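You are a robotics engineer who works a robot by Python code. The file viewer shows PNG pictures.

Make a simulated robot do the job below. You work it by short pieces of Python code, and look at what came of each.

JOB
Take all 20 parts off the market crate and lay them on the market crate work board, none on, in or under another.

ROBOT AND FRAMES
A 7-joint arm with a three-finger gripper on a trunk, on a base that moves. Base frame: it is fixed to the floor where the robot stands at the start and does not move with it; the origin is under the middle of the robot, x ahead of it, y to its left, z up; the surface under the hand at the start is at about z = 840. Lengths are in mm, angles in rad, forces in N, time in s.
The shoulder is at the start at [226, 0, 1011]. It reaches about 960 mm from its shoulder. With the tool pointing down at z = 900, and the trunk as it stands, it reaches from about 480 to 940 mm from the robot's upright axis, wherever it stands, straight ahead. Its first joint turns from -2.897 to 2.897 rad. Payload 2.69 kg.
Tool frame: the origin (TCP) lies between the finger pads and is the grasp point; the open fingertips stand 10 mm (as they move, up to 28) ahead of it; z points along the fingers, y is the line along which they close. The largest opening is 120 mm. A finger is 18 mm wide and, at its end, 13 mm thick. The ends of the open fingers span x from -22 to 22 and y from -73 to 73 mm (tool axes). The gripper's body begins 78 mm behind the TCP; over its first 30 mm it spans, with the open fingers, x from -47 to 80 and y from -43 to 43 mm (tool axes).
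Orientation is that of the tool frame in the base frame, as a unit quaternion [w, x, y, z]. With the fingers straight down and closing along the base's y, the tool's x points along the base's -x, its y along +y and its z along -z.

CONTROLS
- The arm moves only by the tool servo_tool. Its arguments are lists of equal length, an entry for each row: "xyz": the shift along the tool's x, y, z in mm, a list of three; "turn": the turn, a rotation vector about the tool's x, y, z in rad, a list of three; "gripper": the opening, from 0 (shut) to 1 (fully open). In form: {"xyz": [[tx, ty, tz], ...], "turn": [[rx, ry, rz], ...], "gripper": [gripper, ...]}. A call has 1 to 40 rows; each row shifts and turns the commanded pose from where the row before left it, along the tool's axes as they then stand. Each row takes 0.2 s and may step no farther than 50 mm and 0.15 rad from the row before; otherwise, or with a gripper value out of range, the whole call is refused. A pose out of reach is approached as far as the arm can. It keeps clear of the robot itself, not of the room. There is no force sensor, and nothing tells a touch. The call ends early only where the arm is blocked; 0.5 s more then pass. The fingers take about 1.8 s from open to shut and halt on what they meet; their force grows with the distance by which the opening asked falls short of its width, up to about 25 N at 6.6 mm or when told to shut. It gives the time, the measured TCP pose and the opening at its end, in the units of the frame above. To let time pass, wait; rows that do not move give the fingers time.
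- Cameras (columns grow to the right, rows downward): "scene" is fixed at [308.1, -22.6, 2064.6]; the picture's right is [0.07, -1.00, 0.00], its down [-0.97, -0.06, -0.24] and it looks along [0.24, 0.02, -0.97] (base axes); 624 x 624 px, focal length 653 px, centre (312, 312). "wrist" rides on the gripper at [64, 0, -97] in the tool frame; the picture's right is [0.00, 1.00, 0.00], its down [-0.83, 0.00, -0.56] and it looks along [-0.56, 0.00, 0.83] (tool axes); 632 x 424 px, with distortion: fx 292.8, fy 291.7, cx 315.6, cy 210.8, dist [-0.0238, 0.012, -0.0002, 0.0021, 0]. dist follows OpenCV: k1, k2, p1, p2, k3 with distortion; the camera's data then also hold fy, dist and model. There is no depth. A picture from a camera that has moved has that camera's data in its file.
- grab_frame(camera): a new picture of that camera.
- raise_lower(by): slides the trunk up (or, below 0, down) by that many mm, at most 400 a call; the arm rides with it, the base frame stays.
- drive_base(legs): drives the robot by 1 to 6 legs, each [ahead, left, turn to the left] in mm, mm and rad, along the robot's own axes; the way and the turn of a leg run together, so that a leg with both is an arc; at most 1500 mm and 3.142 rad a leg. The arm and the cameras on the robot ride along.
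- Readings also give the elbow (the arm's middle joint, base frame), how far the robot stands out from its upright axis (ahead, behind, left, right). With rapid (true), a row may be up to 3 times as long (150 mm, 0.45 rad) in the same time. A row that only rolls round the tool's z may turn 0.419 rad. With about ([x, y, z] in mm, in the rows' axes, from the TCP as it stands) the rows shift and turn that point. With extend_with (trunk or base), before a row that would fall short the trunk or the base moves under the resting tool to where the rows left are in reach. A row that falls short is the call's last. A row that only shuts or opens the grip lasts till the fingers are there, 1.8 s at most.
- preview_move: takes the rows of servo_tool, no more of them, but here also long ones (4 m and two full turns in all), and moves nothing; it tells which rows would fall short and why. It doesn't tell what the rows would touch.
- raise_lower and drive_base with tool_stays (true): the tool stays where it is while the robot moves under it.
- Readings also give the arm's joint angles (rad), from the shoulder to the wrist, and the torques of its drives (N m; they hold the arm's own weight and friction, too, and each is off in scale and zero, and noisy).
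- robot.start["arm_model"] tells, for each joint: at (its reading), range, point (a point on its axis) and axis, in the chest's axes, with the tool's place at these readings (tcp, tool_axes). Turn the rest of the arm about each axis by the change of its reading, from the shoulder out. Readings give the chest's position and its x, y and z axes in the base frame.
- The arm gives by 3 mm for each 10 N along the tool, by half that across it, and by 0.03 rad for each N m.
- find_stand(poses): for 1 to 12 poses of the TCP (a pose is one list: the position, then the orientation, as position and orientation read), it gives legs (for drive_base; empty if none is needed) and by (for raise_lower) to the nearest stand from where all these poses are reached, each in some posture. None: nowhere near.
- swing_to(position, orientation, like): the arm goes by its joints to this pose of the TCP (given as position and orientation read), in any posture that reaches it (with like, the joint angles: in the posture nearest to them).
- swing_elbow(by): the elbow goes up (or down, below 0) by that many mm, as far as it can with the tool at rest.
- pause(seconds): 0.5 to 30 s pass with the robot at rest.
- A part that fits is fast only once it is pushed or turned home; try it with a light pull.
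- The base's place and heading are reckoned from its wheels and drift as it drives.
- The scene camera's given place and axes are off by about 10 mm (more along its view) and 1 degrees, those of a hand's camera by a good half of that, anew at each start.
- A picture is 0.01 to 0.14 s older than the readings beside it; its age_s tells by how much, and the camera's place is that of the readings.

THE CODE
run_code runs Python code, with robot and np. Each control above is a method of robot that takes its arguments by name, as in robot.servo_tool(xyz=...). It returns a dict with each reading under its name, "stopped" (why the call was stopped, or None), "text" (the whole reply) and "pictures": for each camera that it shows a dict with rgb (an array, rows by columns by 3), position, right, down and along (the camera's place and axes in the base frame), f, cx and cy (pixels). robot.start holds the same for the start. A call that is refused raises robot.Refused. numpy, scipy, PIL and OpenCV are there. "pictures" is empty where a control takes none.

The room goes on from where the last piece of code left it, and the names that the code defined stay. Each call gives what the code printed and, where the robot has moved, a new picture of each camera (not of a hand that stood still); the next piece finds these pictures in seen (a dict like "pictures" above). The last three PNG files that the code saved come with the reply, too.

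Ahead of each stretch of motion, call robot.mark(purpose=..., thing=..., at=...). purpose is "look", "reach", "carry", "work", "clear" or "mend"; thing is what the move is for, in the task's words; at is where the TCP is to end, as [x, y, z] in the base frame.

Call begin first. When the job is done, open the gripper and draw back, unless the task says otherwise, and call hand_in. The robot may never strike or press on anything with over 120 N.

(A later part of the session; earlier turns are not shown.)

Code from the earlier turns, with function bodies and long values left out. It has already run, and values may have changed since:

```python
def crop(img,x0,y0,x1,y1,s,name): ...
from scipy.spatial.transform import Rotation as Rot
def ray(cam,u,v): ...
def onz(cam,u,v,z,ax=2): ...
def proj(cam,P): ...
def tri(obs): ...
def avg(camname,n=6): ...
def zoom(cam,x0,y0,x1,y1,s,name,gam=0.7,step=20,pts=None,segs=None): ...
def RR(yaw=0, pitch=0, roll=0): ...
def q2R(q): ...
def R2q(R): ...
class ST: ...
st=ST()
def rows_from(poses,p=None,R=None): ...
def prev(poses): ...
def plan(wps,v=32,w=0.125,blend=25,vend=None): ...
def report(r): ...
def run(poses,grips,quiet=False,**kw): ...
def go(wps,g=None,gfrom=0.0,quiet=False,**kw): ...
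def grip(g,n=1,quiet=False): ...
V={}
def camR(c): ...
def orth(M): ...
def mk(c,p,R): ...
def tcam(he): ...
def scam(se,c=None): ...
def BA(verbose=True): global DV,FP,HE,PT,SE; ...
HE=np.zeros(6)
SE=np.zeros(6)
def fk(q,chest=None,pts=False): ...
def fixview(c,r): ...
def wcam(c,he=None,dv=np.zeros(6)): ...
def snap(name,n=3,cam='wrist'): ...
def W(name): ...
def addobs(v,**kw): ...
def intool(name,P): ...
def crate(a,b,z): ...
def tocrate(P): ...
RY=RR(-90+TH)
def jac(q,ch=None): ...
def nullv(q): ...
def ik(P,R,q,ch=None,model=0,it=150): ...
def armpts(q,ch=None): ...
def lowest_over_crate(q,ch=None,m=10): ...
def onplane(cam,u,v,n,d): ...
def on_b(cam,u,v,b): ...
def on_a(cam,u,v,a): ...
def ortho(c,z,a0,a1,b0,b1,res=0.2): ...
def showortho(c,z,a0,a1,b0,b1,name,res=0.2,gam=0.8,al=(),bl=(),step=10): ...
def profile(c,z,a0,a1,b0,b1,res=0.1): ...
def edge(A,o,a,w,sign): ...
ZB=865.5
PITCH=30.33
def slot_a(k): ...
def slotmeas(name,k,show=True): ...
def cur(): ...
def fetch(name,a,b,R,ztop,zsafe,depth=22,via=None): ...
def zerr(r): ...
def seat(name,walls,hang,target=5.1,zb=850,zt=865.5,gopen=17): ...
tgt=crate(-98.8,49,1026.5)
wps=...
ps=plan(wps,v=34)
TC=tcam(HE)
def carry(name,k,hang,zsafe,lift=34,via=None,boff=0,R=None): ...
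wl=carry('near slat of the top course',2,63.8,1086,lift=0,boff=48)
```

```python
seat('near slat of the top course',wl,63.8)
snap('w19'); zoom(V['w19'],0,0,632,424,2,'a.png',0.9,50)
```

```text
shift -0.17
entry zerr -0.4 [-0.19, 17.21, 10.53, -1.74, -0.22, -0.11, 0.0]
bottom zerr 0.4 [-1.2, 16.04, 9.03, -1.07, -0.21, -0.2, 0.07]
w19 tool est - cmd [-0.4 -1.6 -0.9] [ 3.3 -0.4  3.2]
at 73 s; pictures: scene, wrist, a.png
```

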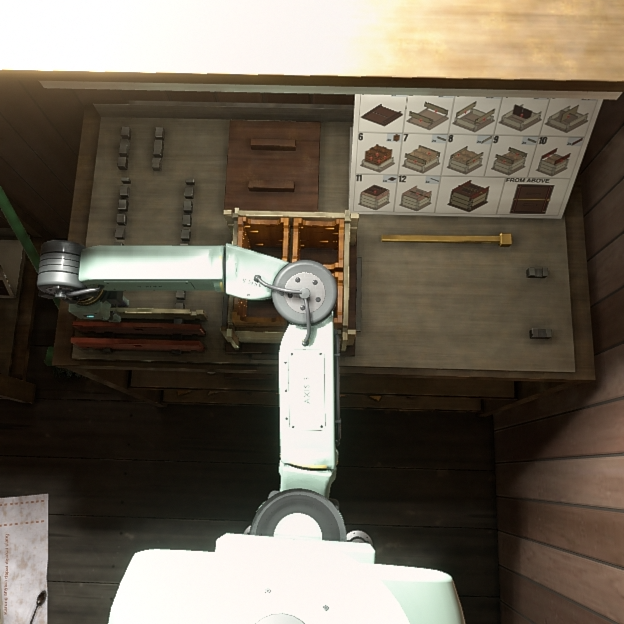

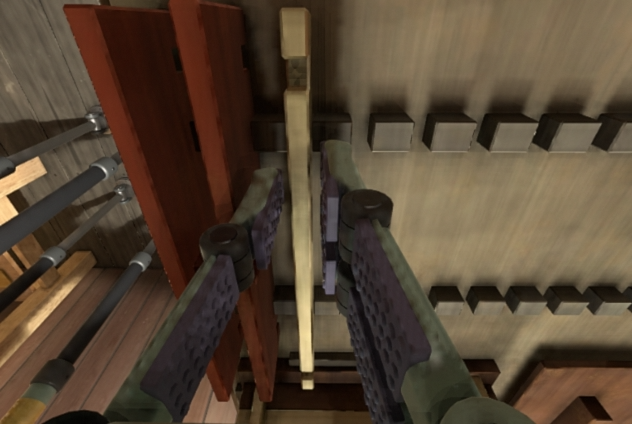

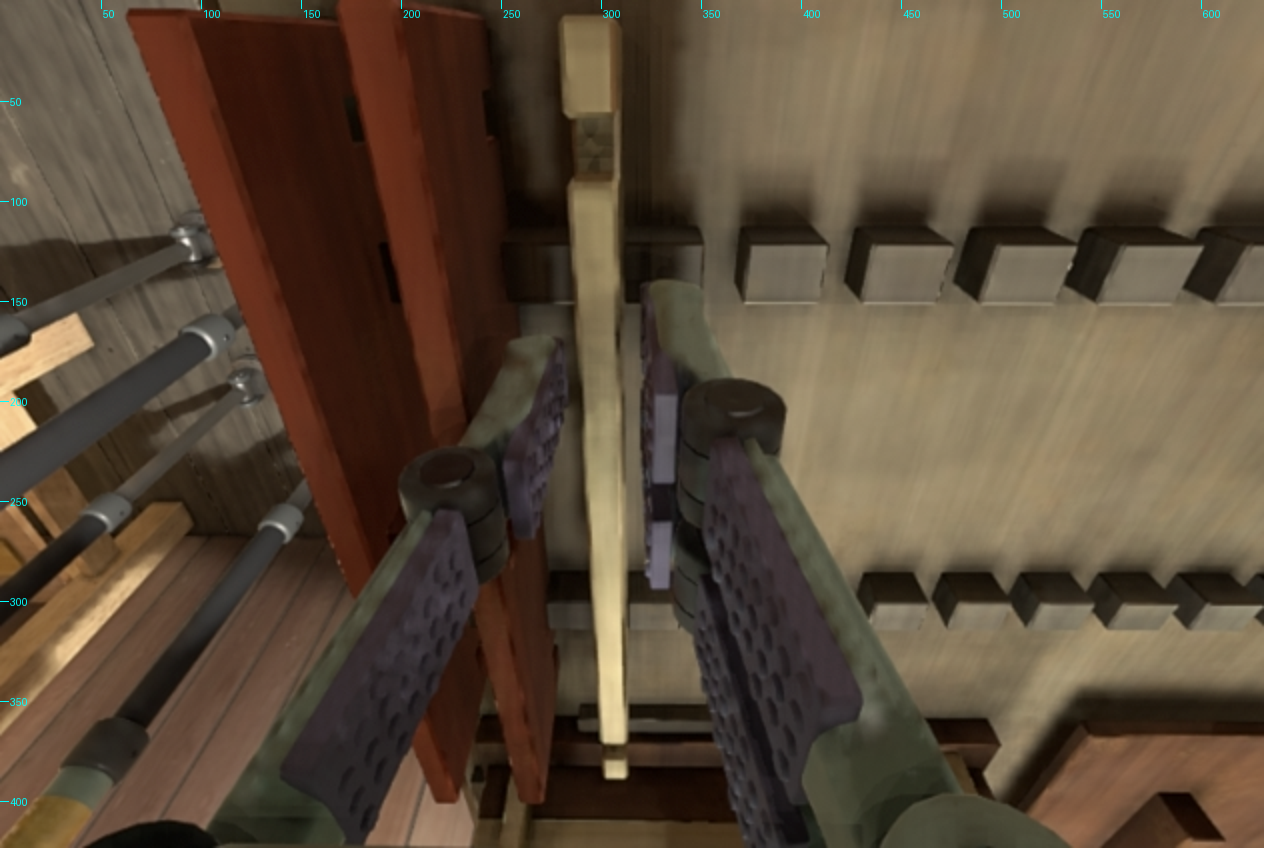

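```python
def fetch(name,a,b,R,zg,zsafe,via=None,gap=0.19):
    c0=cur(); tgt=crate(a,b+0.9,zg)
    robot.mark(purpose='reach',thing=name,at=tgt.tolist())
    w=[(crate(c0[0],c0[1],c0[2]+56),st.R,20,22)]+(via if via is not None else [(crate(c0[0]*0.6+a*0.4,min(c0[1]-45,max(b+40,205)),zsafe),orth(st.R*0.6+R*0.4),40)])
    w+=[(crate(a,b+0.9,zsafe),R,20),(tgt,R,0,15)]
    ps=plan(w,v=34); r=run(ps,[st.g if i<4 else gap for i in range(len(ps))],quiet=True)
    print('arrive zerr %.1f'%zerr(r)); assert zerr(r)<2.0
    r=grip(0.0); st.zg=zg
    assert 8.3<r['opening']<10.8, r['opening']
nm='far slat of the top course'
fetch(nm,98.3,48,RY,1025.7,1066)
snap('w20'); zoom(V['w20'],0,0,632,424,2,'a.png',0.9,50)
wl=carry(nm,3,63.8,1088,boff=48)
```

```text
arrive zerr -0.6
t 77.0 pos [ 746.7  101.1 1025.3] err [ 1.  -1.3 -0.4] rot err mrad [-1.4 -1.4 -4.7] open 9.4 stopped None
  q [0.607, 1.897, -1.323, 1.496, -1.255, 1.827, -0.634] elbow [523.5, -165.9, 1160.2] trunk [-612.0, 1.0] base [5.3, -1.1, 0.001] tq [-0.56, 17.89, 9.51, -1.65, -0.07, -0.03, 0.07]
w20 tool est - cmd [ 0.  -1.7 -0.8] [ 0.1 -2.6 -1.7]
t 81.3 pos [615.  376.  934.1] err [ 2.2 -1.6 -2.2] rot err mrad [ 1.4 -1.4 -4.7] open 9.4 stopped None
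  q [0.051, 1.883, -1.529, 1.58, -1.26, 1.606, -0.059] elbow [570.3, 19.2, 1147.3] trunk [-612.0, 1.0] base [5.3, -1.1, 0.001] tq [-1.42, 18.18, 9.93, -1.61, -0.17, -0.08, 0.08]
arm lowest over crate [1078.9 1100.8 1124.9 1093.5]
k3 tool est - cmd [ 1.1 -1.7 -1.6] [ 1.1 -2.  -4.7]
 row 341 [3.36, 3.15, 2.93] [5.0, 4.3, 4.5] wall 3.47
 row 211 [3.2, 3.01, 2.81, 2.74] [4.9, 4.5, 4.7, 3.5] wall 3.29
 tool a-ak 0.76 b 327.0 z 934.7
at 81 s; pictures: scene, wrist, a.png, c.png
```

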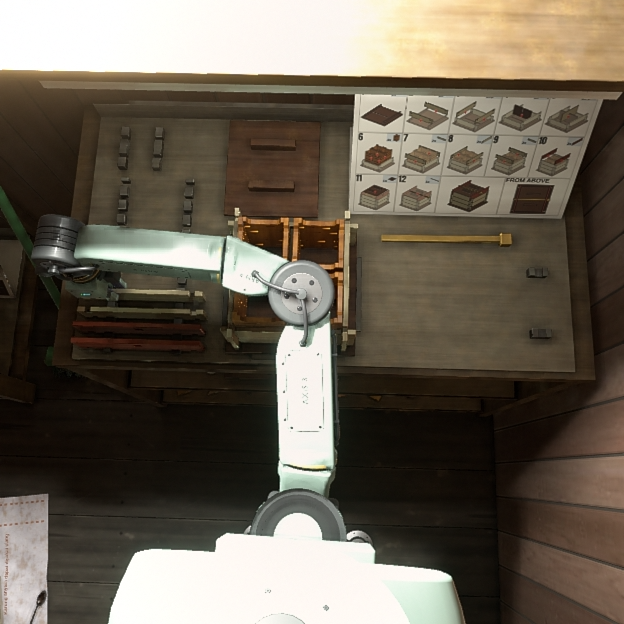

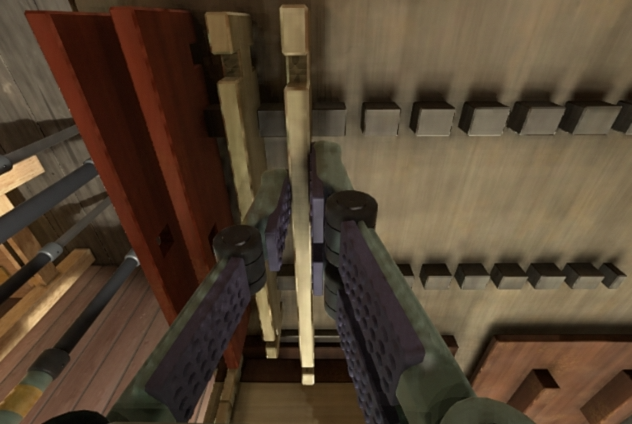

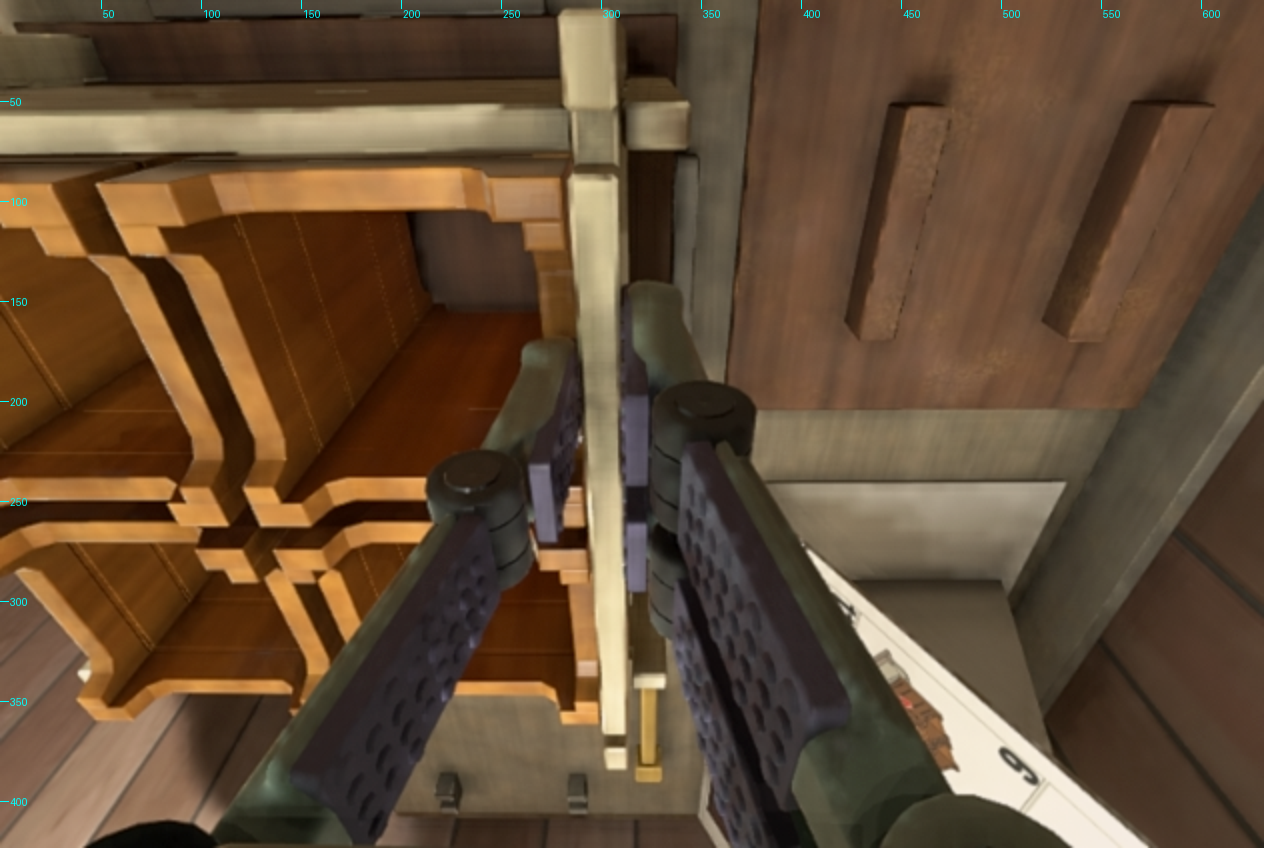

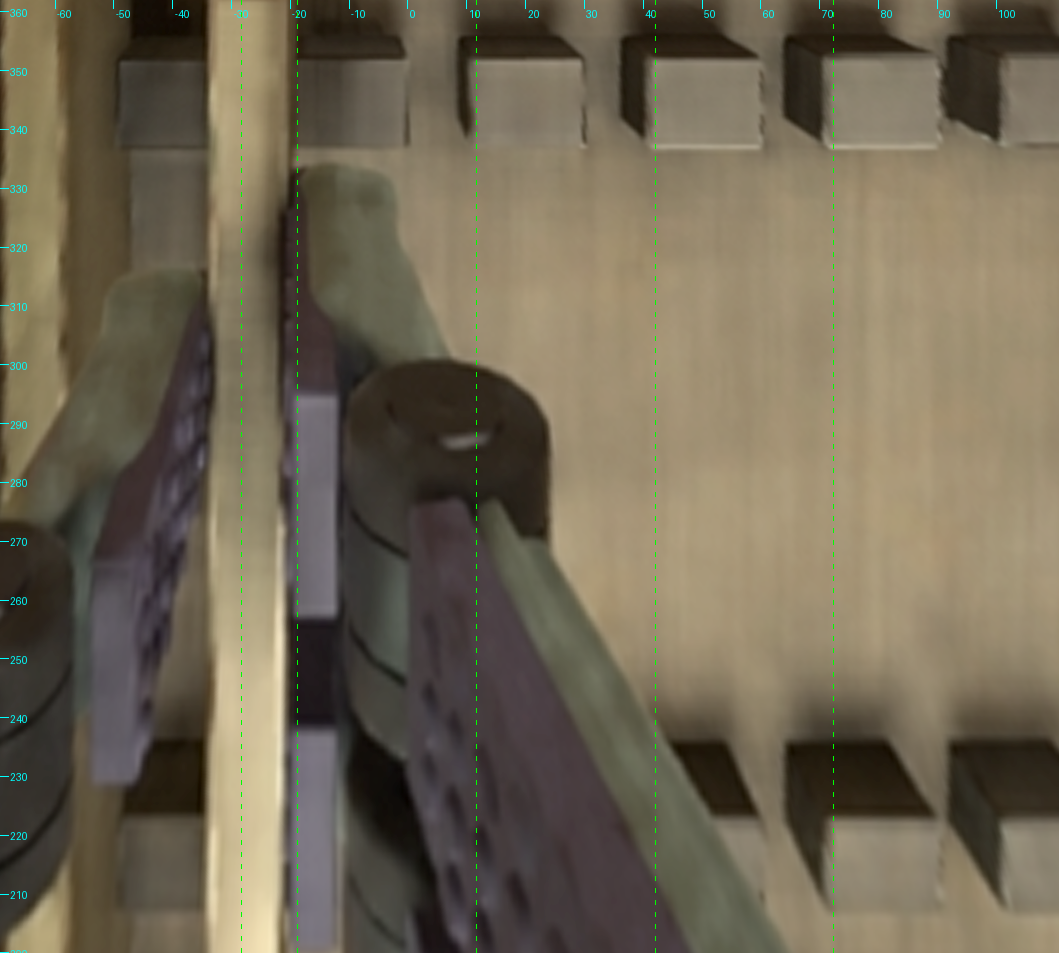

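```python
def slotmeas(name,k,show=True):
    c=W(name); ak=slot_a(k); t=tocrate(V[name]['mp']); walls=[]
    for (b0,b1),J in (((341,349),(2,3,4)),((211,218),(3,4,5,6))):
        A,o=profile(c,ZB,ak-20,ak+215,b0,b1); J=[j for j in J if k+j<=11]
        E=[edge(A,o,ak+4.5+j*PITCH,3.5,1) for j in J]
        d=np.array([e[0]-j*PITCH for e,j in zip(E,J)])
        if len(J)>=3:
            f=np.polyfit(J,d,1); w=0.7*f[1]+0.3*d.mean()
        elif len(J): w=d.mean()
        else: w=np.nan
        y=intool(name,crate(w,(b0+b1)/2,ZB))[1]
        walls.append(y); print(' row',b0,np.round(d-ak,2).tolist(),[round(e[1],1) for e in E],'wall y %.2f'%y)
    print(' tool a-ak %.2f b %.1f z %.1f'%(t[0]-ak,t[1],t[2]))
    if show: showortho(c,ZB,ak-45,ak+135,200,362,'c.png',0.17,al=[t[0]-4.75,t[0]+4.75]+[t[0]+5+j*PITCH for j in range(1,4)])
    return walls
for n,k in (('w13',0),('w14',0),('w15',0),('k1',1),('k2',2),('w19',2),('k3',3)): print(n); wl=slotmeas(n,k,False)
```

```text
w13
 row 341 [5.58, 5.59, 5.73] [4.6, 5.5, 5.8] wall y 4.34
 row 211 [5.87, 5.98, 6.12, 6.22] [4.5, 4.0, 3.8, 4.1] wall y 4.34
 tool a-ak 1.35 b 281.7 z 940.2
w14
 row 341 [4.93, 4.86, 4.86] [4.3, 5.7, 6.1] wall y 5.10
 row 211 [5.43, 5.29, 5.35, 5.39] [4.3, 4.2, 3.6, 3.9] wall y 5.22
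 tool a-ak 0.07 b 279.9 z 924.7
w15
 row 341 [4.66, 4.75, 4.84] [4.5, 6.1, 6.2] wall y 5.51
 row 211 [5.18, 5.11, 5.3, 5.4] [4.0, 5.9, 4.5, 4.0] wall y 5.77
 tool a-ak -0.75 b 279.8 z 914.6
k1
 row 341 [4.66, 4.67, 4.74] [5.8, 5.6, 6.0] wall y 5.99
 row 211 [4.92, 4.95, 5.17, 5.26] [5.6, 4.8, 3.9, 4.5] wall y 5.57
 tool a-ak -1.20 b 280.7 z 936.3
k2
 row 341 [4.04, 4.18, 4.35] [5.6, 5.2, 4.8] wall y 4.67
 row 211 [4.66, 4.61, 4.72, 5.05] [3.5, 4.8, 3.5, 3.5] wall y 4.74
 tool a-ak -0.71 b 326.5 z 936.0
w19
 row 341 [3.76, 3.98, 4.25] [6.5, 5.5, 5.4] wall y 4.43
 row 211 [4.26, 4.51, 5.07, 5.28] [4.4, 4.9, 3.4, 4.3] wall y 4.16
 tool a-ak -0.91 b 327.2 z 913.1
k3
 row 341 [4.11, 3.91, 3.69] [5.0, 4.3, 4.5] wall y 3.37
 row 211 [3.95, 3.76, 3.57, 3.49] [4.9, 4.5, 4.7, 3.5] wall y 3.82
 tool a-ak 0.76 b 327.0 z 934.7
at 81 s; pictures: none, as the robot has not moved
```

```python
def seat(name,walls,hang,target=5.0,zb=850,zt=865.5,gopen=17,rows=(345,214.5),yawfix=True):
    c0=cur(); w=np.array(walls,float); db=np.array(rows)-c0[1]
    psi=0.8*(w[1]-w[0])/(db[0]-db[1]) if (yawfix and np.isfinite(w).all()) else 0.0
    d=float(np.nanmean(w+psi*db))-target; print('shift %.2f yaw %.1f mrad'%(d,psi*1000)); assert abs(d)<3.5 and abs(psi)<0.012
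    a=c0[0]+d; R=Rot.from_rotvec([0,0,psi]).as_matrix()@st.R
    r=run([(crate(a,c0[1],c0[2]-1.5),R),(crate(a,c0[1],c0[2]-5.5),R),(crate(a,c0[1],zt+hang-4.5),R)],[0]*3,quiet=True)
    e=zerr(r); print('entry zerr %.1f'%e,r['joint torques'])
    assert e<1.2,'not entered'
    zf=zb+hang+0.4; z1=cur()[2]; n=max(2,int(np.ceil((z1-zf)/7)))
    r=run([(crate(a,c0[1],z1+(zf-z1)*t),R) for t in 1-(1-np.arange(1,n+1)/n)**1.3],[0]*n,quiet=True); print('bottom zerr %.1f'%zerr(r),r['joint torques'])
    assert zerr(r)<3.0,'not down'
    robot.mark(purpose='clear',thing=name,at=crate(a,c0[1],zf+60).tolist())
    grip(gopen/120,quiet=True)
seat(nm,wl,63.8)
snap('w21'); slotmeas('w21',3,False)
S=snap('s21',3,'scene'); zoom(S,200,190,380,370,6,'a.png',0.7,10)
```

```text
shift -1.54 yaw 2.8 mrad
entry zerr -0.7 [-1.32, 18.04, 10.37, -1.25, 0.39, 0.21, 0.04]
bottom zerr 0.7 [-0.82, 17.14, 10.0, -1.27, -0.08, -0.01, 0.07]
w21 tool est - cmd [-0.1 -1.6 -0.5] [ 2.8  2.3 -2.9]
 row 341 [3.23, 3.31, 3.43] [6.0, 5.6, 5.3] wall y 5.22
 row 211 [3.75, 3.79, 3.91, 4.1] [4.4, 3.6, 3.8, 3.2] wall y 5.63
 tool a-ak -2.00 b 327.1 z 913.7
at 84 s; pictures: scene, wrist, a.png
```

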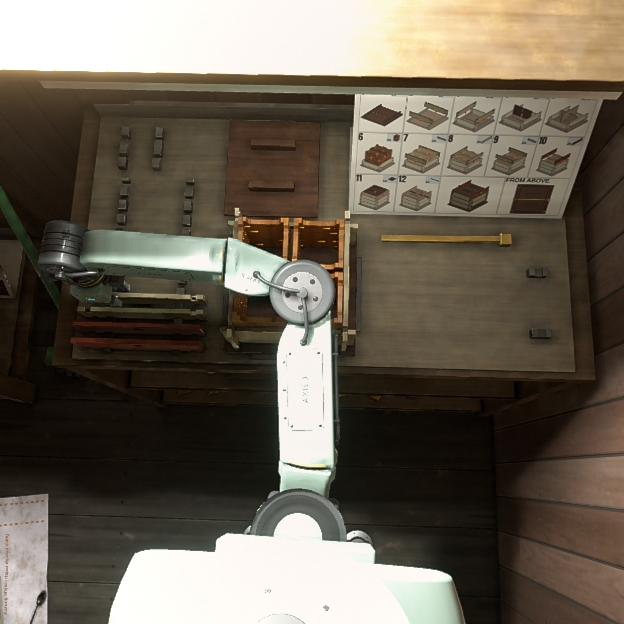

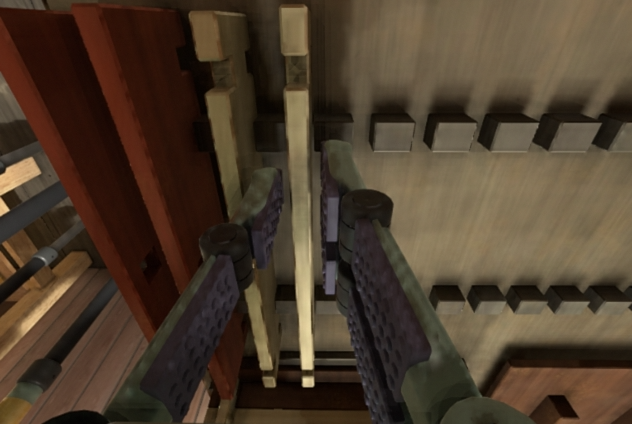

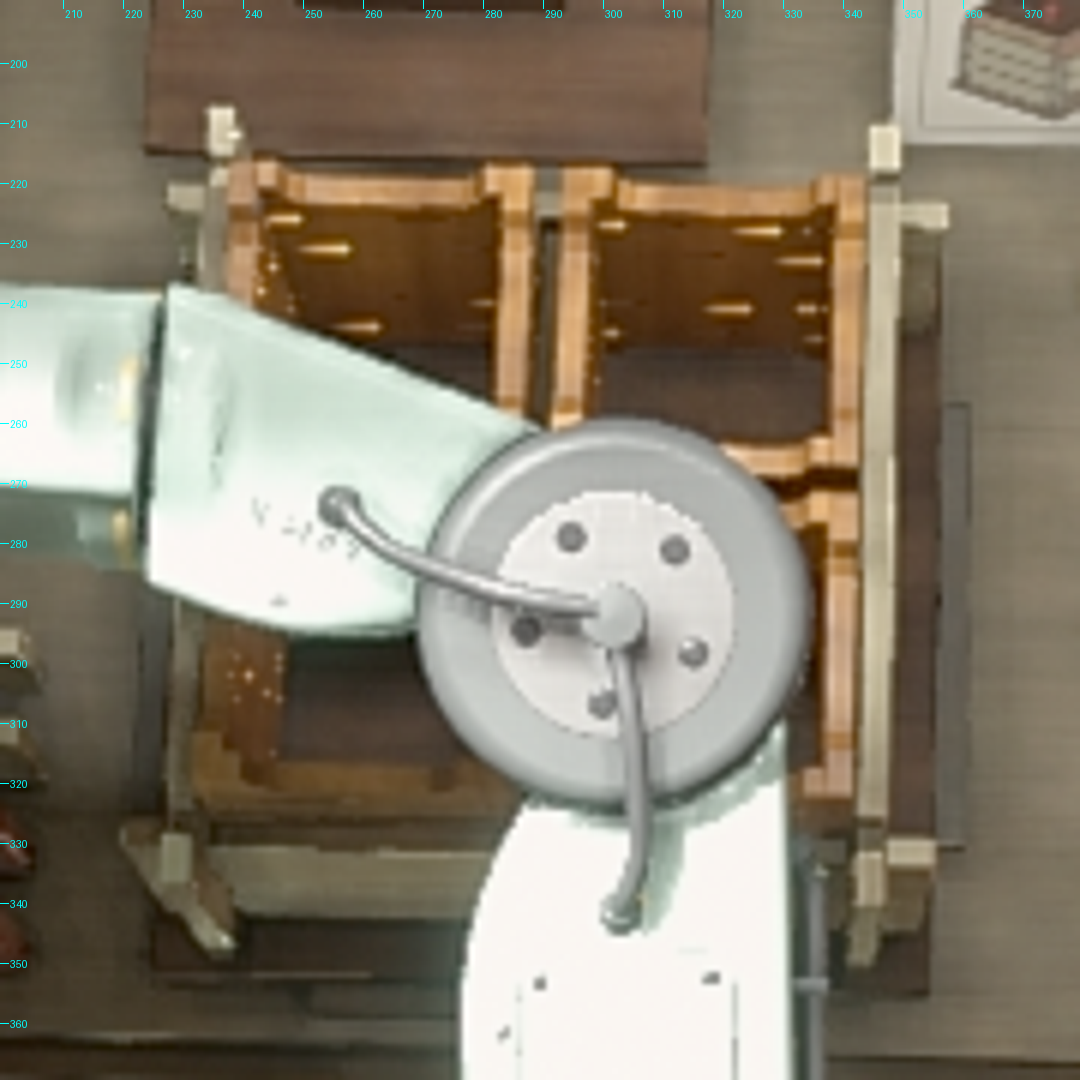

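```python
def fetchwall(name,a,b,zg,wps,gap=0.19,wmin=7,wmax=9.6,R=None):
    R=RY if R is None else R
    tgt=crate(a,b+0.9,zg); robot.mark(purpose='reach',thing=name,at=tgt.tolist())
    ps=plan(wps+[(tgt,R,0,16)],v=36); r=run(ps,[st.g if i<4 else gap for i in range(len(ps))],quiet=True)
    print('arrive zerr %.1f'%zerr(r)); assert zerr(r)<2.0
    r=grip(0.0); assert wmin<r['opening']<wmax, r['opening']
c0=cur(); nm='near right basket'
print(prev([(crate(-87.8,-47,1000),RY),(crate(-87.8,-47,1140),RY),(crate(-124.5,-345,1140),RY),(crate(-124.5,-345,984),RY)]))
fetchwall(nm,-87.9,-48,998.7,[(crate(c0[0],c0[1],c0[2]+56),st.R,20,22),(crate(-50,205,1062),RY,40),(crate(-87.9,-47.1,1062),RY,20)])
robot.mark(purpose='carry',thing=nm,at=crate(-124.5,-345,984).tolist())
r=go([(crate(-87.9,-47.1,1140),RY)],v=16)
snap('w22'); zoom(V['w22'],0,0,632,424,2,'a.png',0.9,50)
```

```text
would fall short: row 3, 4 (row 3: the arm would meet the robot's body; short by 195.0 mm and 0.0 rad; another posture of the arm reaches the last pose; with extend_with the robot looks for a place from which the rows are in reach)
arrive zerr 0.3
t 88.5 pos [563.5   1.4 998.7] err [0.5 1.6 0. ] rot err mrad [ 2.8  0.1 -1.8] open 8.2 stopped None
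  q [1.194, 1.873, -1.119, 2.194, -1.054, 1.735, -0.492] elbow [381.1, -303.1, 1156.0] trunk [-612.0, 1.0] base [5.3, -1.1, 0.001] tq [-0.58, 11.86, 8.36, -3.21, -0.19, -0.08, 0.02]
t 91.1 pos [ 562.5   -0.  1139.5] err [-0.5  0.2 -0.5] rot err mrad [ 2.8  2.9 -1.8] open 8.2 stopped None
  q [1.145, 2.044, -0.909, 1.894, -0.855, 1.953, -0.546] elbow [381.1, -269.9, 1220.3] trunk [-612.0, 1.0] base [5.3, -1.1, 0.001] tq [-0.94, 12.3, 8.43, -4.48, -0.07, -0.09, 0.06]
w22 tool est - cmd [-1.4 -0.4 -0.4] [2.5 2.7 0.5]
at 91 s; pictures: scene, wrist, a.png
```

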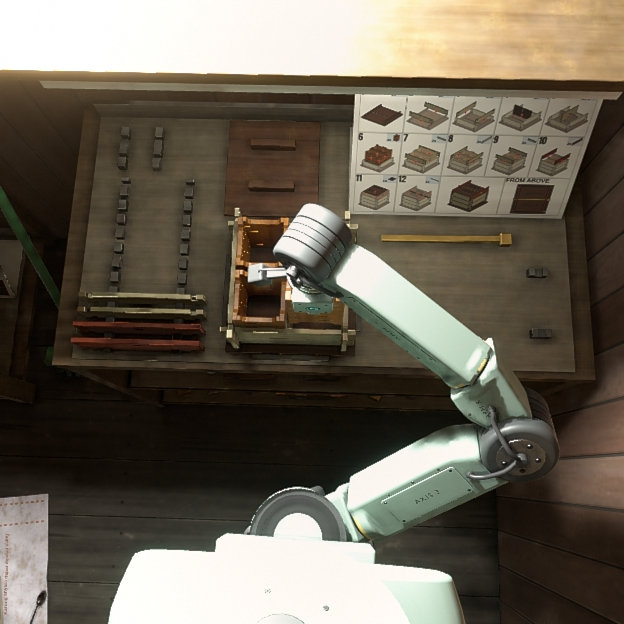

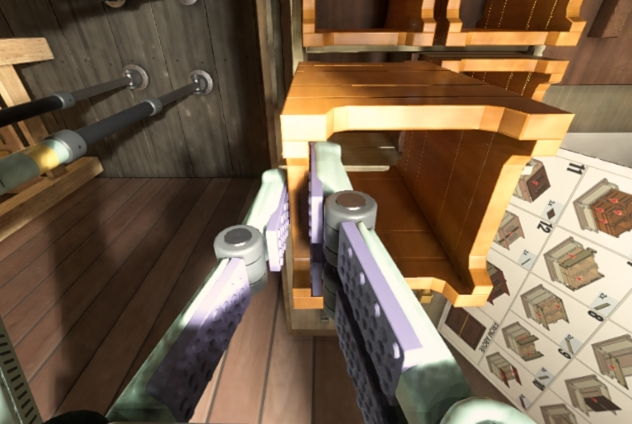

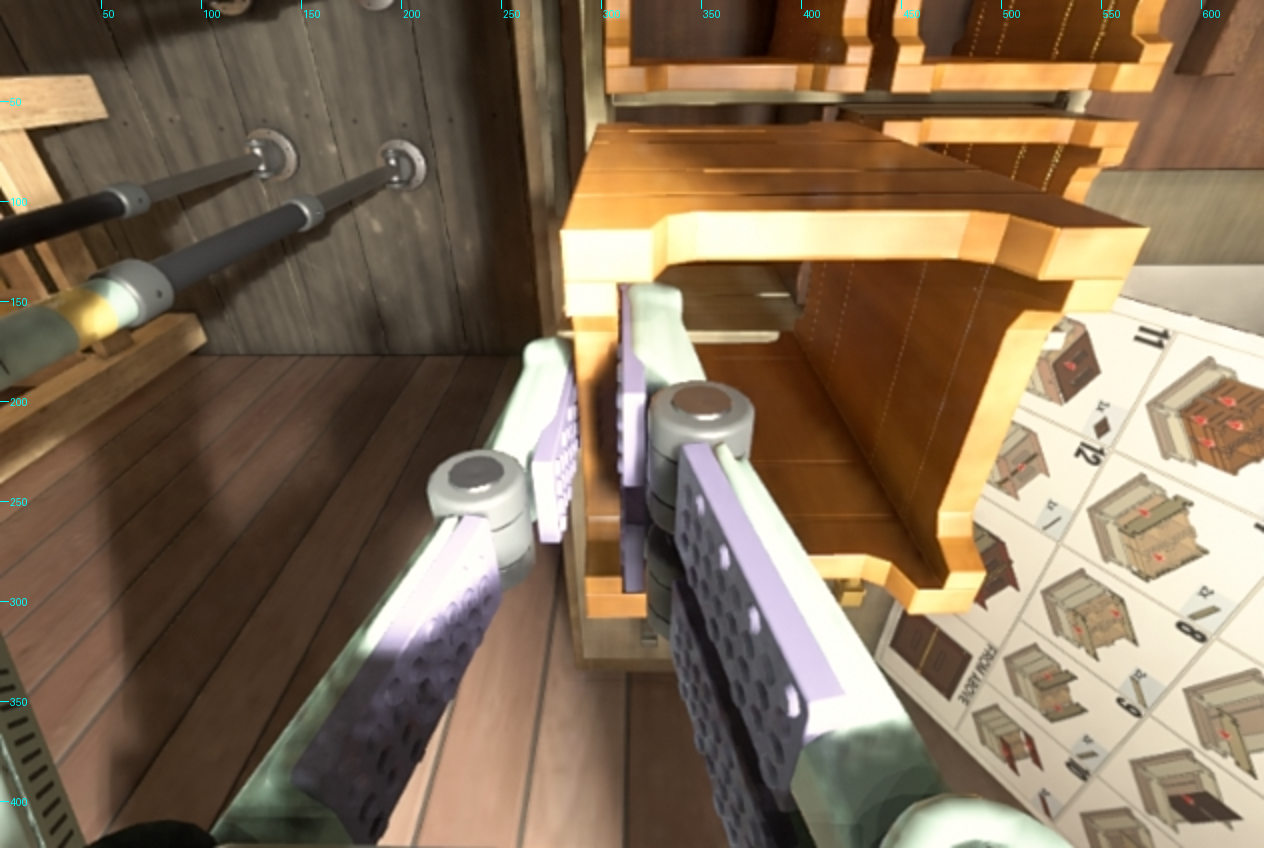

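```python
for a in (-124,-100,-75,-50,-20,8):
    row=[]
    for b in (-200,-250,-310,-370,-410):
        t=prev([(crate(a,b,1138),RY),(crate(a,b,984),RY)]); row.append('ok' if t.startswith('every') else t[18:26]+'|'+t.split('short by')[1][:7] if 'short by' in t else t[:30])
    print(a,row)
```

```text
-124 ['row 1 (r| 47.0 m', 'row 1 (r| 96.0 m', 'row 1 (r| 154.0 ', 'row 1, 2| 212.0 ', 'row 1, 2| 251.0 ']
-100 ['row 1 (r| 31.0 m', 'row 1 (r| 81.0 m', 'row 1 (r| 143.0 ', 'row 1, 2| 204.0 ', 'row 1, 2| 243.0 ']
-75 ['row 1 (r| 12.0 m', 'row 1 (r| 66.0 m', 'row 1 (r| 129.0 ', 'row 1, 2| 194.0 ', 'row 1, 2| 234.0 ']
-50 ['ok', 'row 1 (r| 41.0 m', 'row 1 (r| 114.0 ', 'row 1 (r| 180.0 ', 'row 1, 2| 222.0 ']
-20 ['ok', 'ok', 'row 1 (r| 71.0 m', 'row 1 (r| 160.0 ', 'row 1 (r| 208.0 ']
8 ['ok', 'ok', 'ok', 'ok', 'row 1 (r| 177.0 ']
at 91 s; pictures: scene, wrist
```

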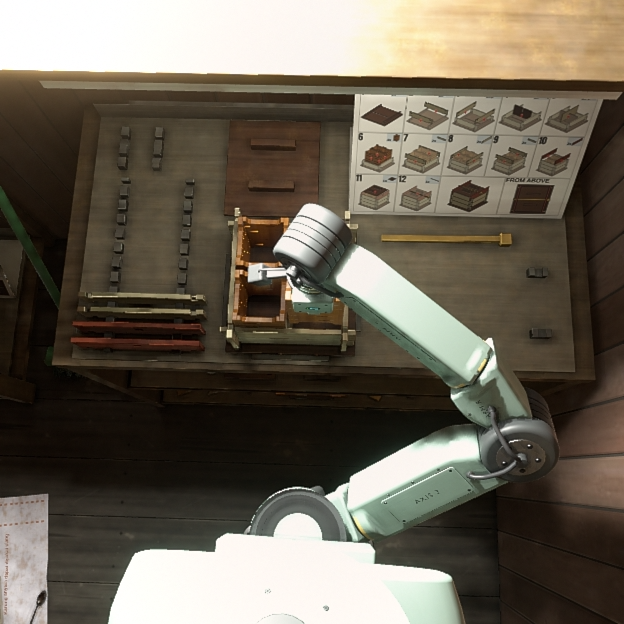

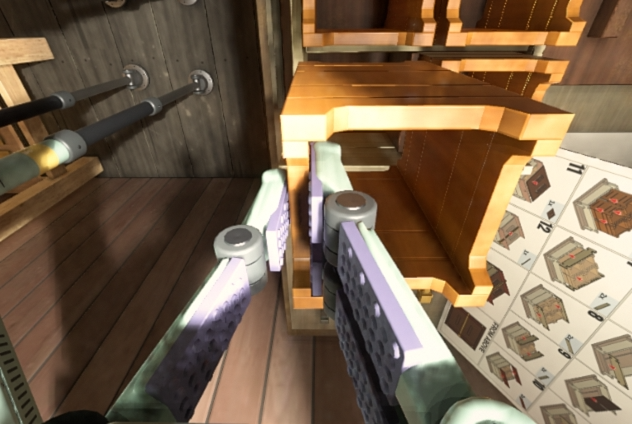

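```python
def prevplan(wps,**kw):
    ps=plan(wps,**kw); return len(ps),prev(ps[:40])
for (a,b) in ((-112,-315),(-105,-305),(-100,-300),(-95,-320)):
    wps=[(crate(-50,-196,1136),RY,28),(crate(a+20,b+30,1020),RY,25),(crate(a,b,1002),RY,8),(crate(a,b,984),RY,0,10)]
    print(a,b,prevplan(wps,v=30))
    q,e=ik(crate(a,b,984),RY,np.array(st.last['joint angles']),None,0,80); print(np.round(q,2).tolist(),armpts(q)[2])
```

```text
-112 -315 (15, 'every row is in reach')
[1.7, 1.75, -1.19, 1.97, -1.25, 1.84, -1.26] [ 213.3 -353.1 1112.8]
-105 -305 (14, 'every row is in reach')
[1.68, 1.75, -1.2, 1.97, -1.25, 1.83, -1.23] [ 222.  -352.9 1114.6]
-100 -300 (14, 'every row is in reach')
[1.66, 1.76, -1.2, 1.97, -1.24, 1.83, -1.22] [ 227.8 -352.6 1116.1]
-95 -320 (15, 'every row is in reach')
[1.66, 1.77, -1.22, 1.91, -1.26, 1.82, -1.28] [ 227.3 -352.  1118.8]
at 91 s; pictures: scene, wrist
```

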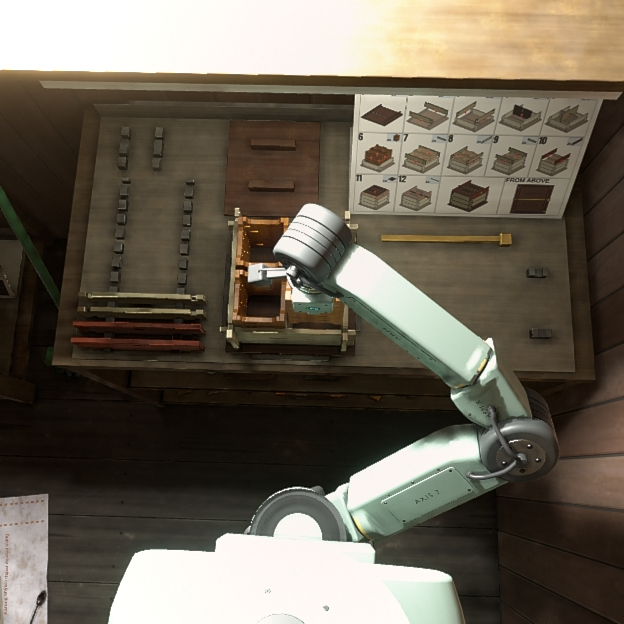

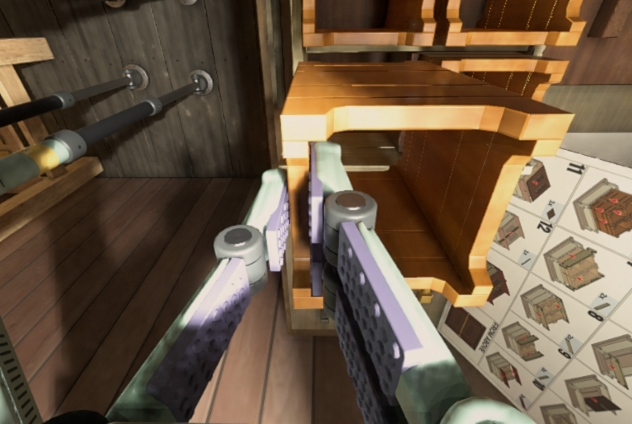

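```python
print('top',onz(TC,280,115,-8.3),onz(TC,573,114,-8.3),onz(TC,484,306,-8.3))
print('bottom',onz(TC,297.5,62,44,0),onz(TC,425,61.5,44,0))
wps=[(crate(-86,-135,1146),RY,25),(crate(-52,-205,1134),RY,25),(crate(-92,-285,1022),RY,25),(crate(-112,-315,1003),RY,8),(crate(-112,-315,984.2),RY,0,9)]
ps=plan(wps,v=28); t=prev(ps+[(crate(-112,-315,1035),RY),(crate(-90,-150,1062),RY)]); print(t)
assert t.startswith('every')
r=run(ps,[0]*len(ps)); print(zerr(r))
snap('w23'); zoom(V['w23'],0,0,632,424,2,'a.png',0.9,50)
```

```text
top [42.8 -3.7 -8.3] [43.2 82.8 -8.3] [-43.6  83.9  -8.3]
bottom [ 44.   -5.3 112.5] [ 44.   76.9 114.4]
every row is in reach
t 94.5 pos [ 548.8 -270.1  983.8] err [ 0.3 -1.3 -0.4] rot err mrad [ 1.4 -1.4  1. ] open 8.2 stopped None
  q [1.738, 1.847, -1.257, 1.962, -1.189, 1.742, -1.306] elbow [201.1, -344.6, 1143.0] trunk [-612.0, 1.0] base [5.3, -1.1, 0.001] tq [-0.57, 14.36, 9.42, -2.06, -0.09, -0.21, 0.03]
-0.1523231799687892
w23 tool est - cmd [-0.5 -2.1 -0. ] [ 1.3 -0.2  1.7]
at 95 s; pictures: scene, wrist, a.png
```

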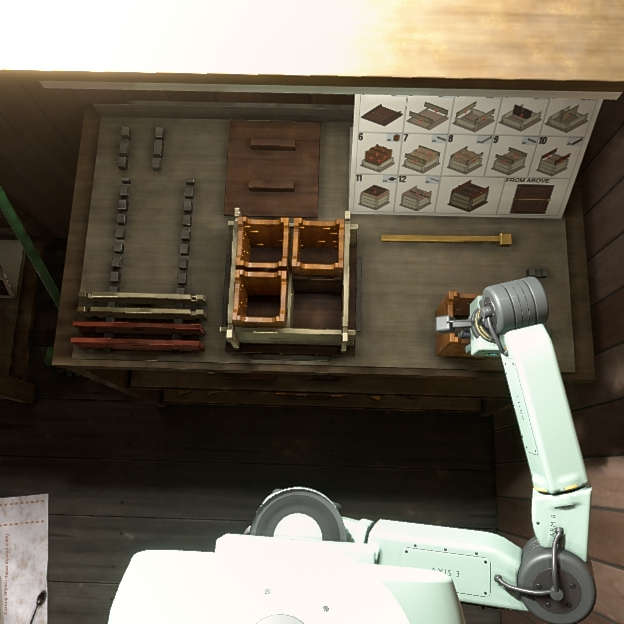

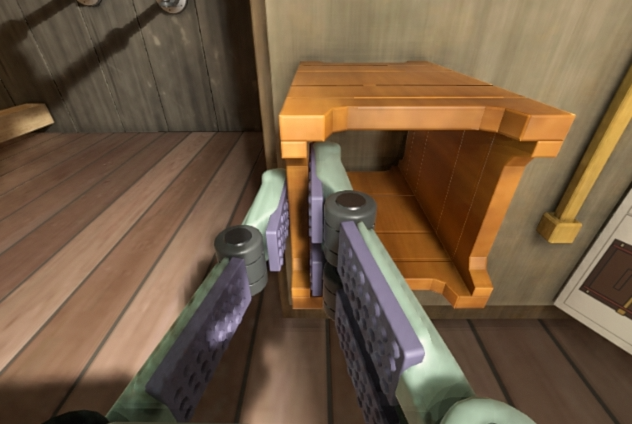

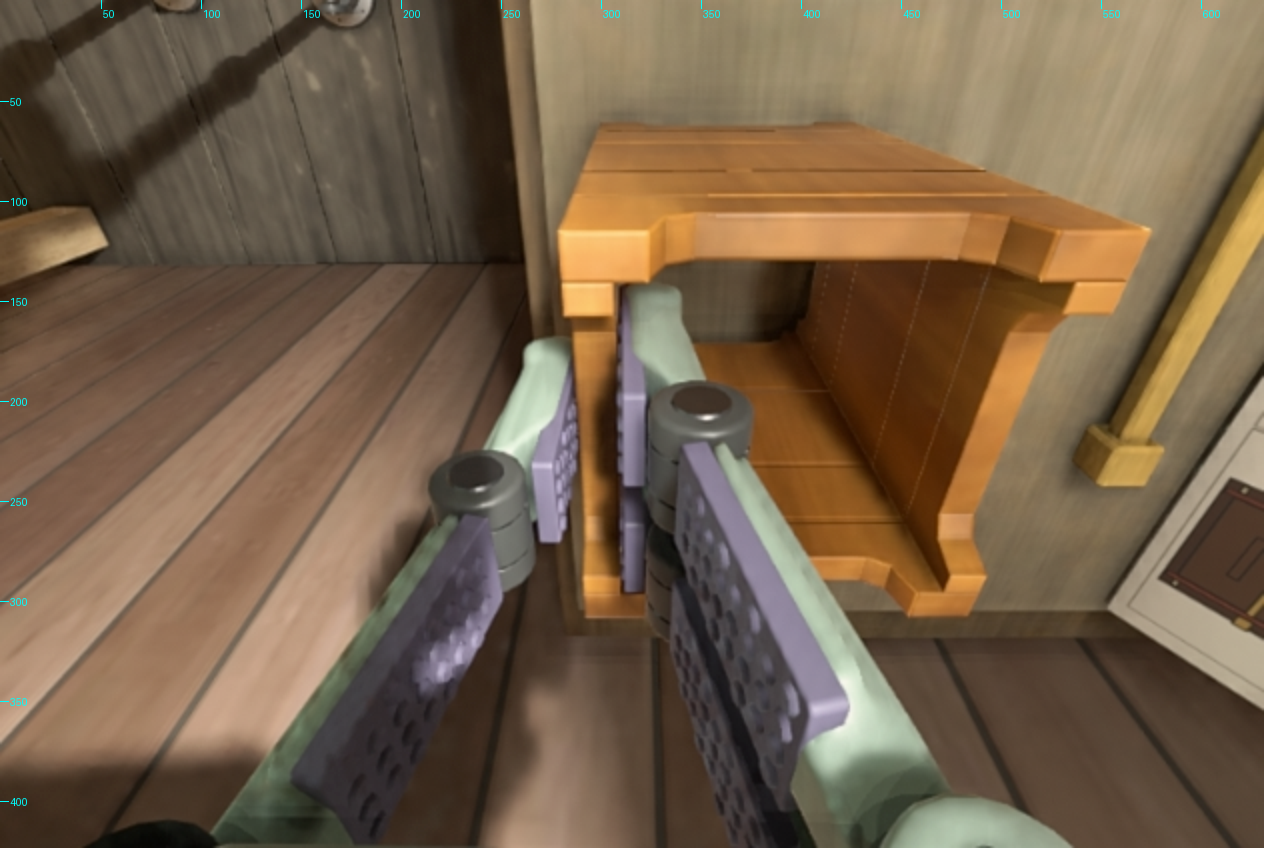

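```python
zoom(V['w22'],270,45,470,125,6,'a.png',0.9,10); zoom(V['w23'],270,45,470,125,6,'b.png',0.9,10)
q=np.array(st.last['joint angles']); print(jac(q)[2,:].round(2).tolist())
zoom(V['w23'],330,120,450,200,9,'c.png',0.6,10)
```

```text
[-0.0, 0.21, 0.35, -0.13, 0.0, -0.0, -0.0]
at 95 s; pictures: a.png, b.png, c.png
```

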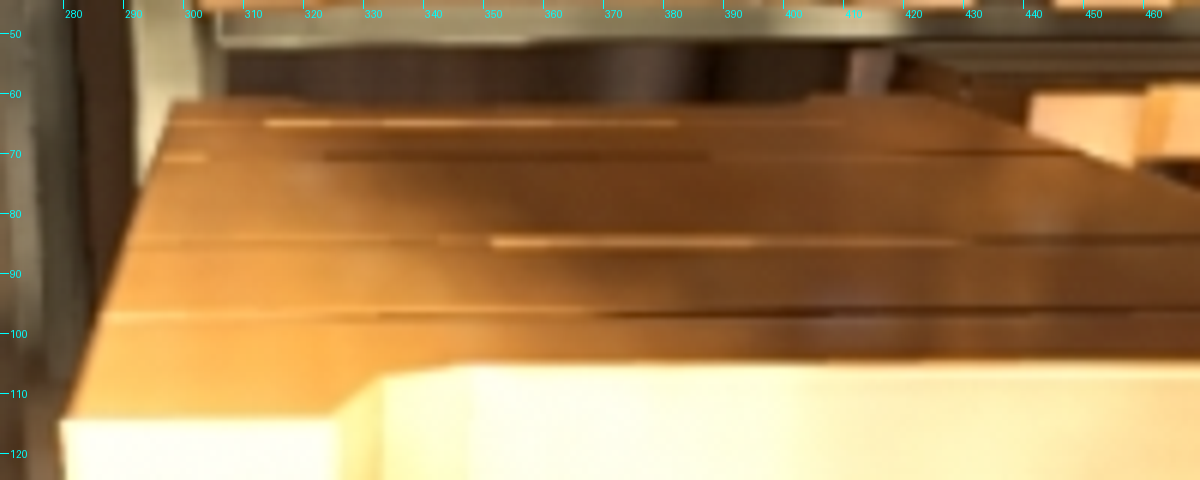

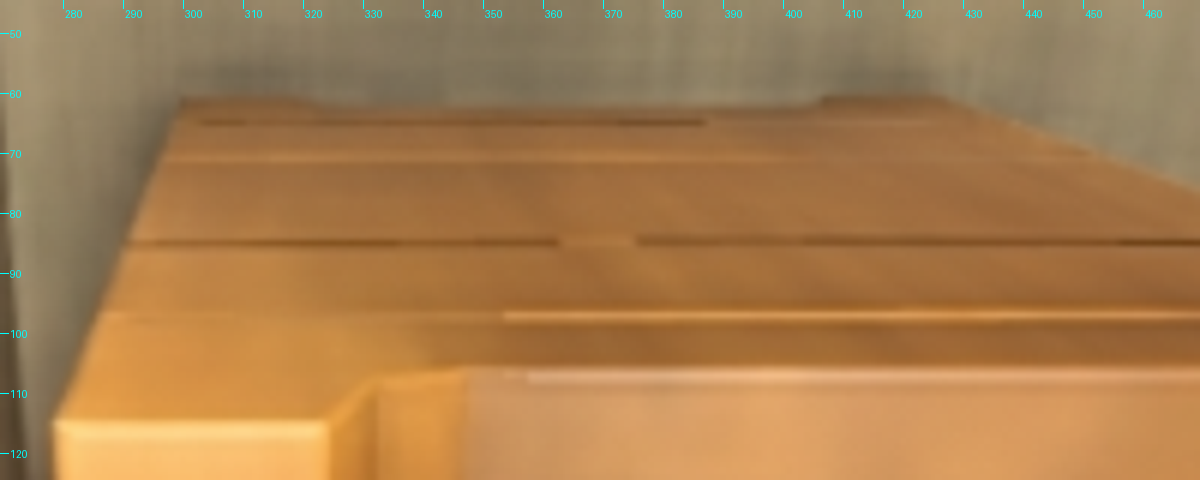

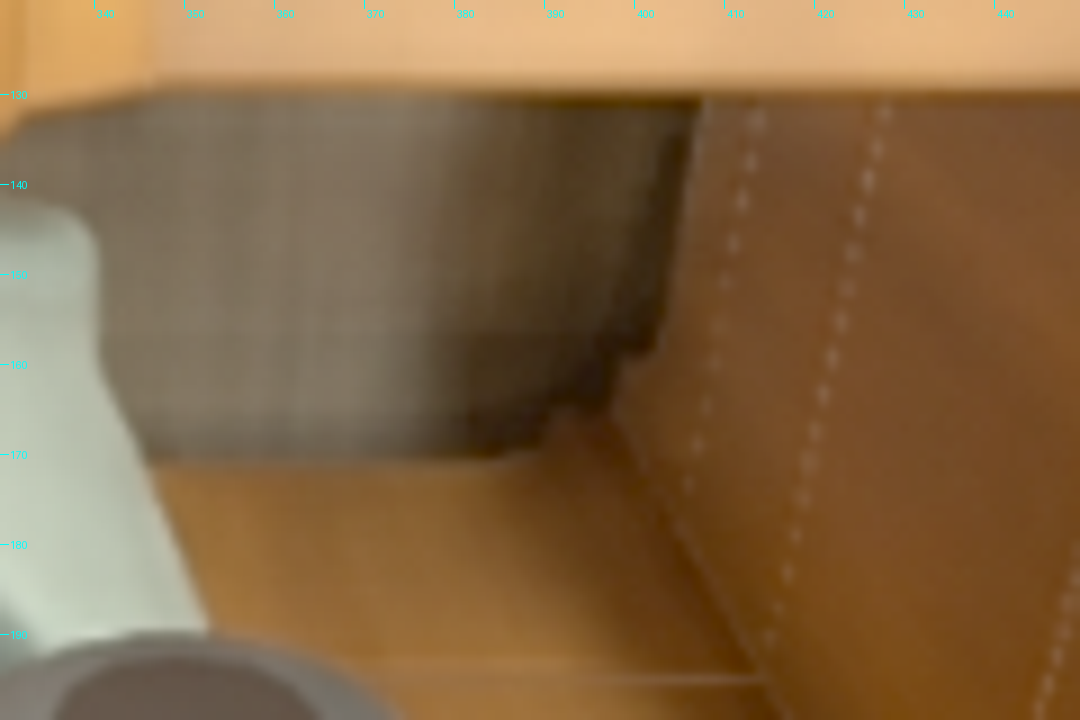

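```python
tn_=onz(TC,278.7,114.7,-8.3); tf_=onz(TC,575,114,-8.3); tr_=onz(TC,484.5,307,-8.3); print(tn_,tf_,tr_)
for z in (120,126,130,134,138):
    print(z,onz(TC,299.3,60.7,z),onz(TC,426.5,60.5,z),onz(TC,397.7,165.5,z))
c=W('w23'); print([tocrate(onz(c,*uv,850)) for uv in [(299.3,60.7),(426.5,60.5),(397.7,165.5)]])
S=snap('s23',3,'scene'); zoom(S,420,270,520,380,10,'a.png',0.7,10,pts=None)
SC=scam(SE,S); zoom(SC,420,270,520,380,10,'a.png',0.7,10,pts=[crate(-117,-273.5,z) for z in (850,858,992)]+[crate(-30,-273.5,z) for z in (850,858,992)])
```

```text
[42.9 -4.  -8.3] [43.2 83.4 -8.3] [-44.3  84.3  -8.3]
120 [ 44.   -4.5 120. ] [ 44.   79.6 120. ] [-31.9  72.  120. ]
126 [ 43.3  -4.9 126. ] [ 43.4  81.6 126. ] [-34.6  73.8 126. ]
130 [ 42.9  -5.1 130. ] [ 43.   82.9 130. ] [-36.4  75.  130. ]
134 [ 42.5  -5.3 134. ] [ 42.5  84.3 134. ] [-38.2  76.2 134. ]
138 [ 42.1  -5.5 138. ] [ 42.1  85.6 138. ] [-40.1  77.4 138. ]
[array([-118. , -274.4,  850. ]), array([ -28.3, -274.2,  850. ]), array([ -36.3, -355.1,  850. ])]
at 95 s; pictures: a.png
```

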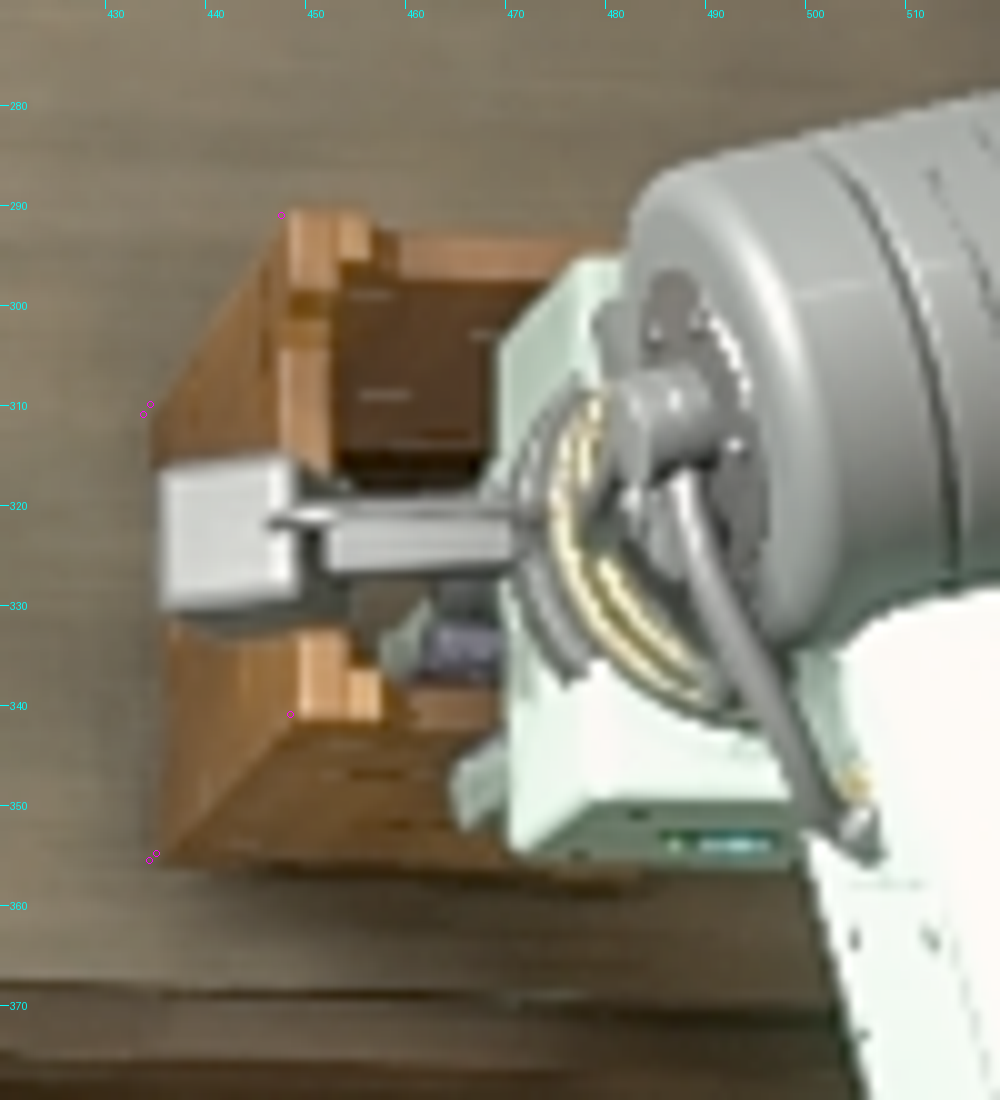

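```python
r=run([(crate(-112,-315,982.8),RY)],[0]); print('zerr',zerr(r))
robot.mark(purpose='clear',thing='near right basket',at=crate(-112,-315,1035).tolist())
grip(18/120,quiet=True)
snap('w24'); zoom(V['w24'],270,45,470,125,6,'a.png',0.9,10)
```

```text
t 94.8 pos [ 548.8 -270.   983.8] err [ 0.3 -1.2  1. ] rot err mrad [ 1.4 -1.4 -1.8] open 8.2 stopped None
  q [1.738, 1.847, -1.257, 1.962, -1.189, 1.742, -1.306] elbow [201.1, -344.6, 1143.0] trunk [-612.0, 1.0] base [5.3, -1.1, 0.001] tq [-0.32, 13.21, 8.62, -1.61, -0.19, -0.13, -0.02]
zerr 1.1976768200312335
w24 tool est - cmd [-0.  -0.7 -0.7] [ 2.4 -1.3  1.5]
at 96 s; pictures: scene, wrist, a.png
```

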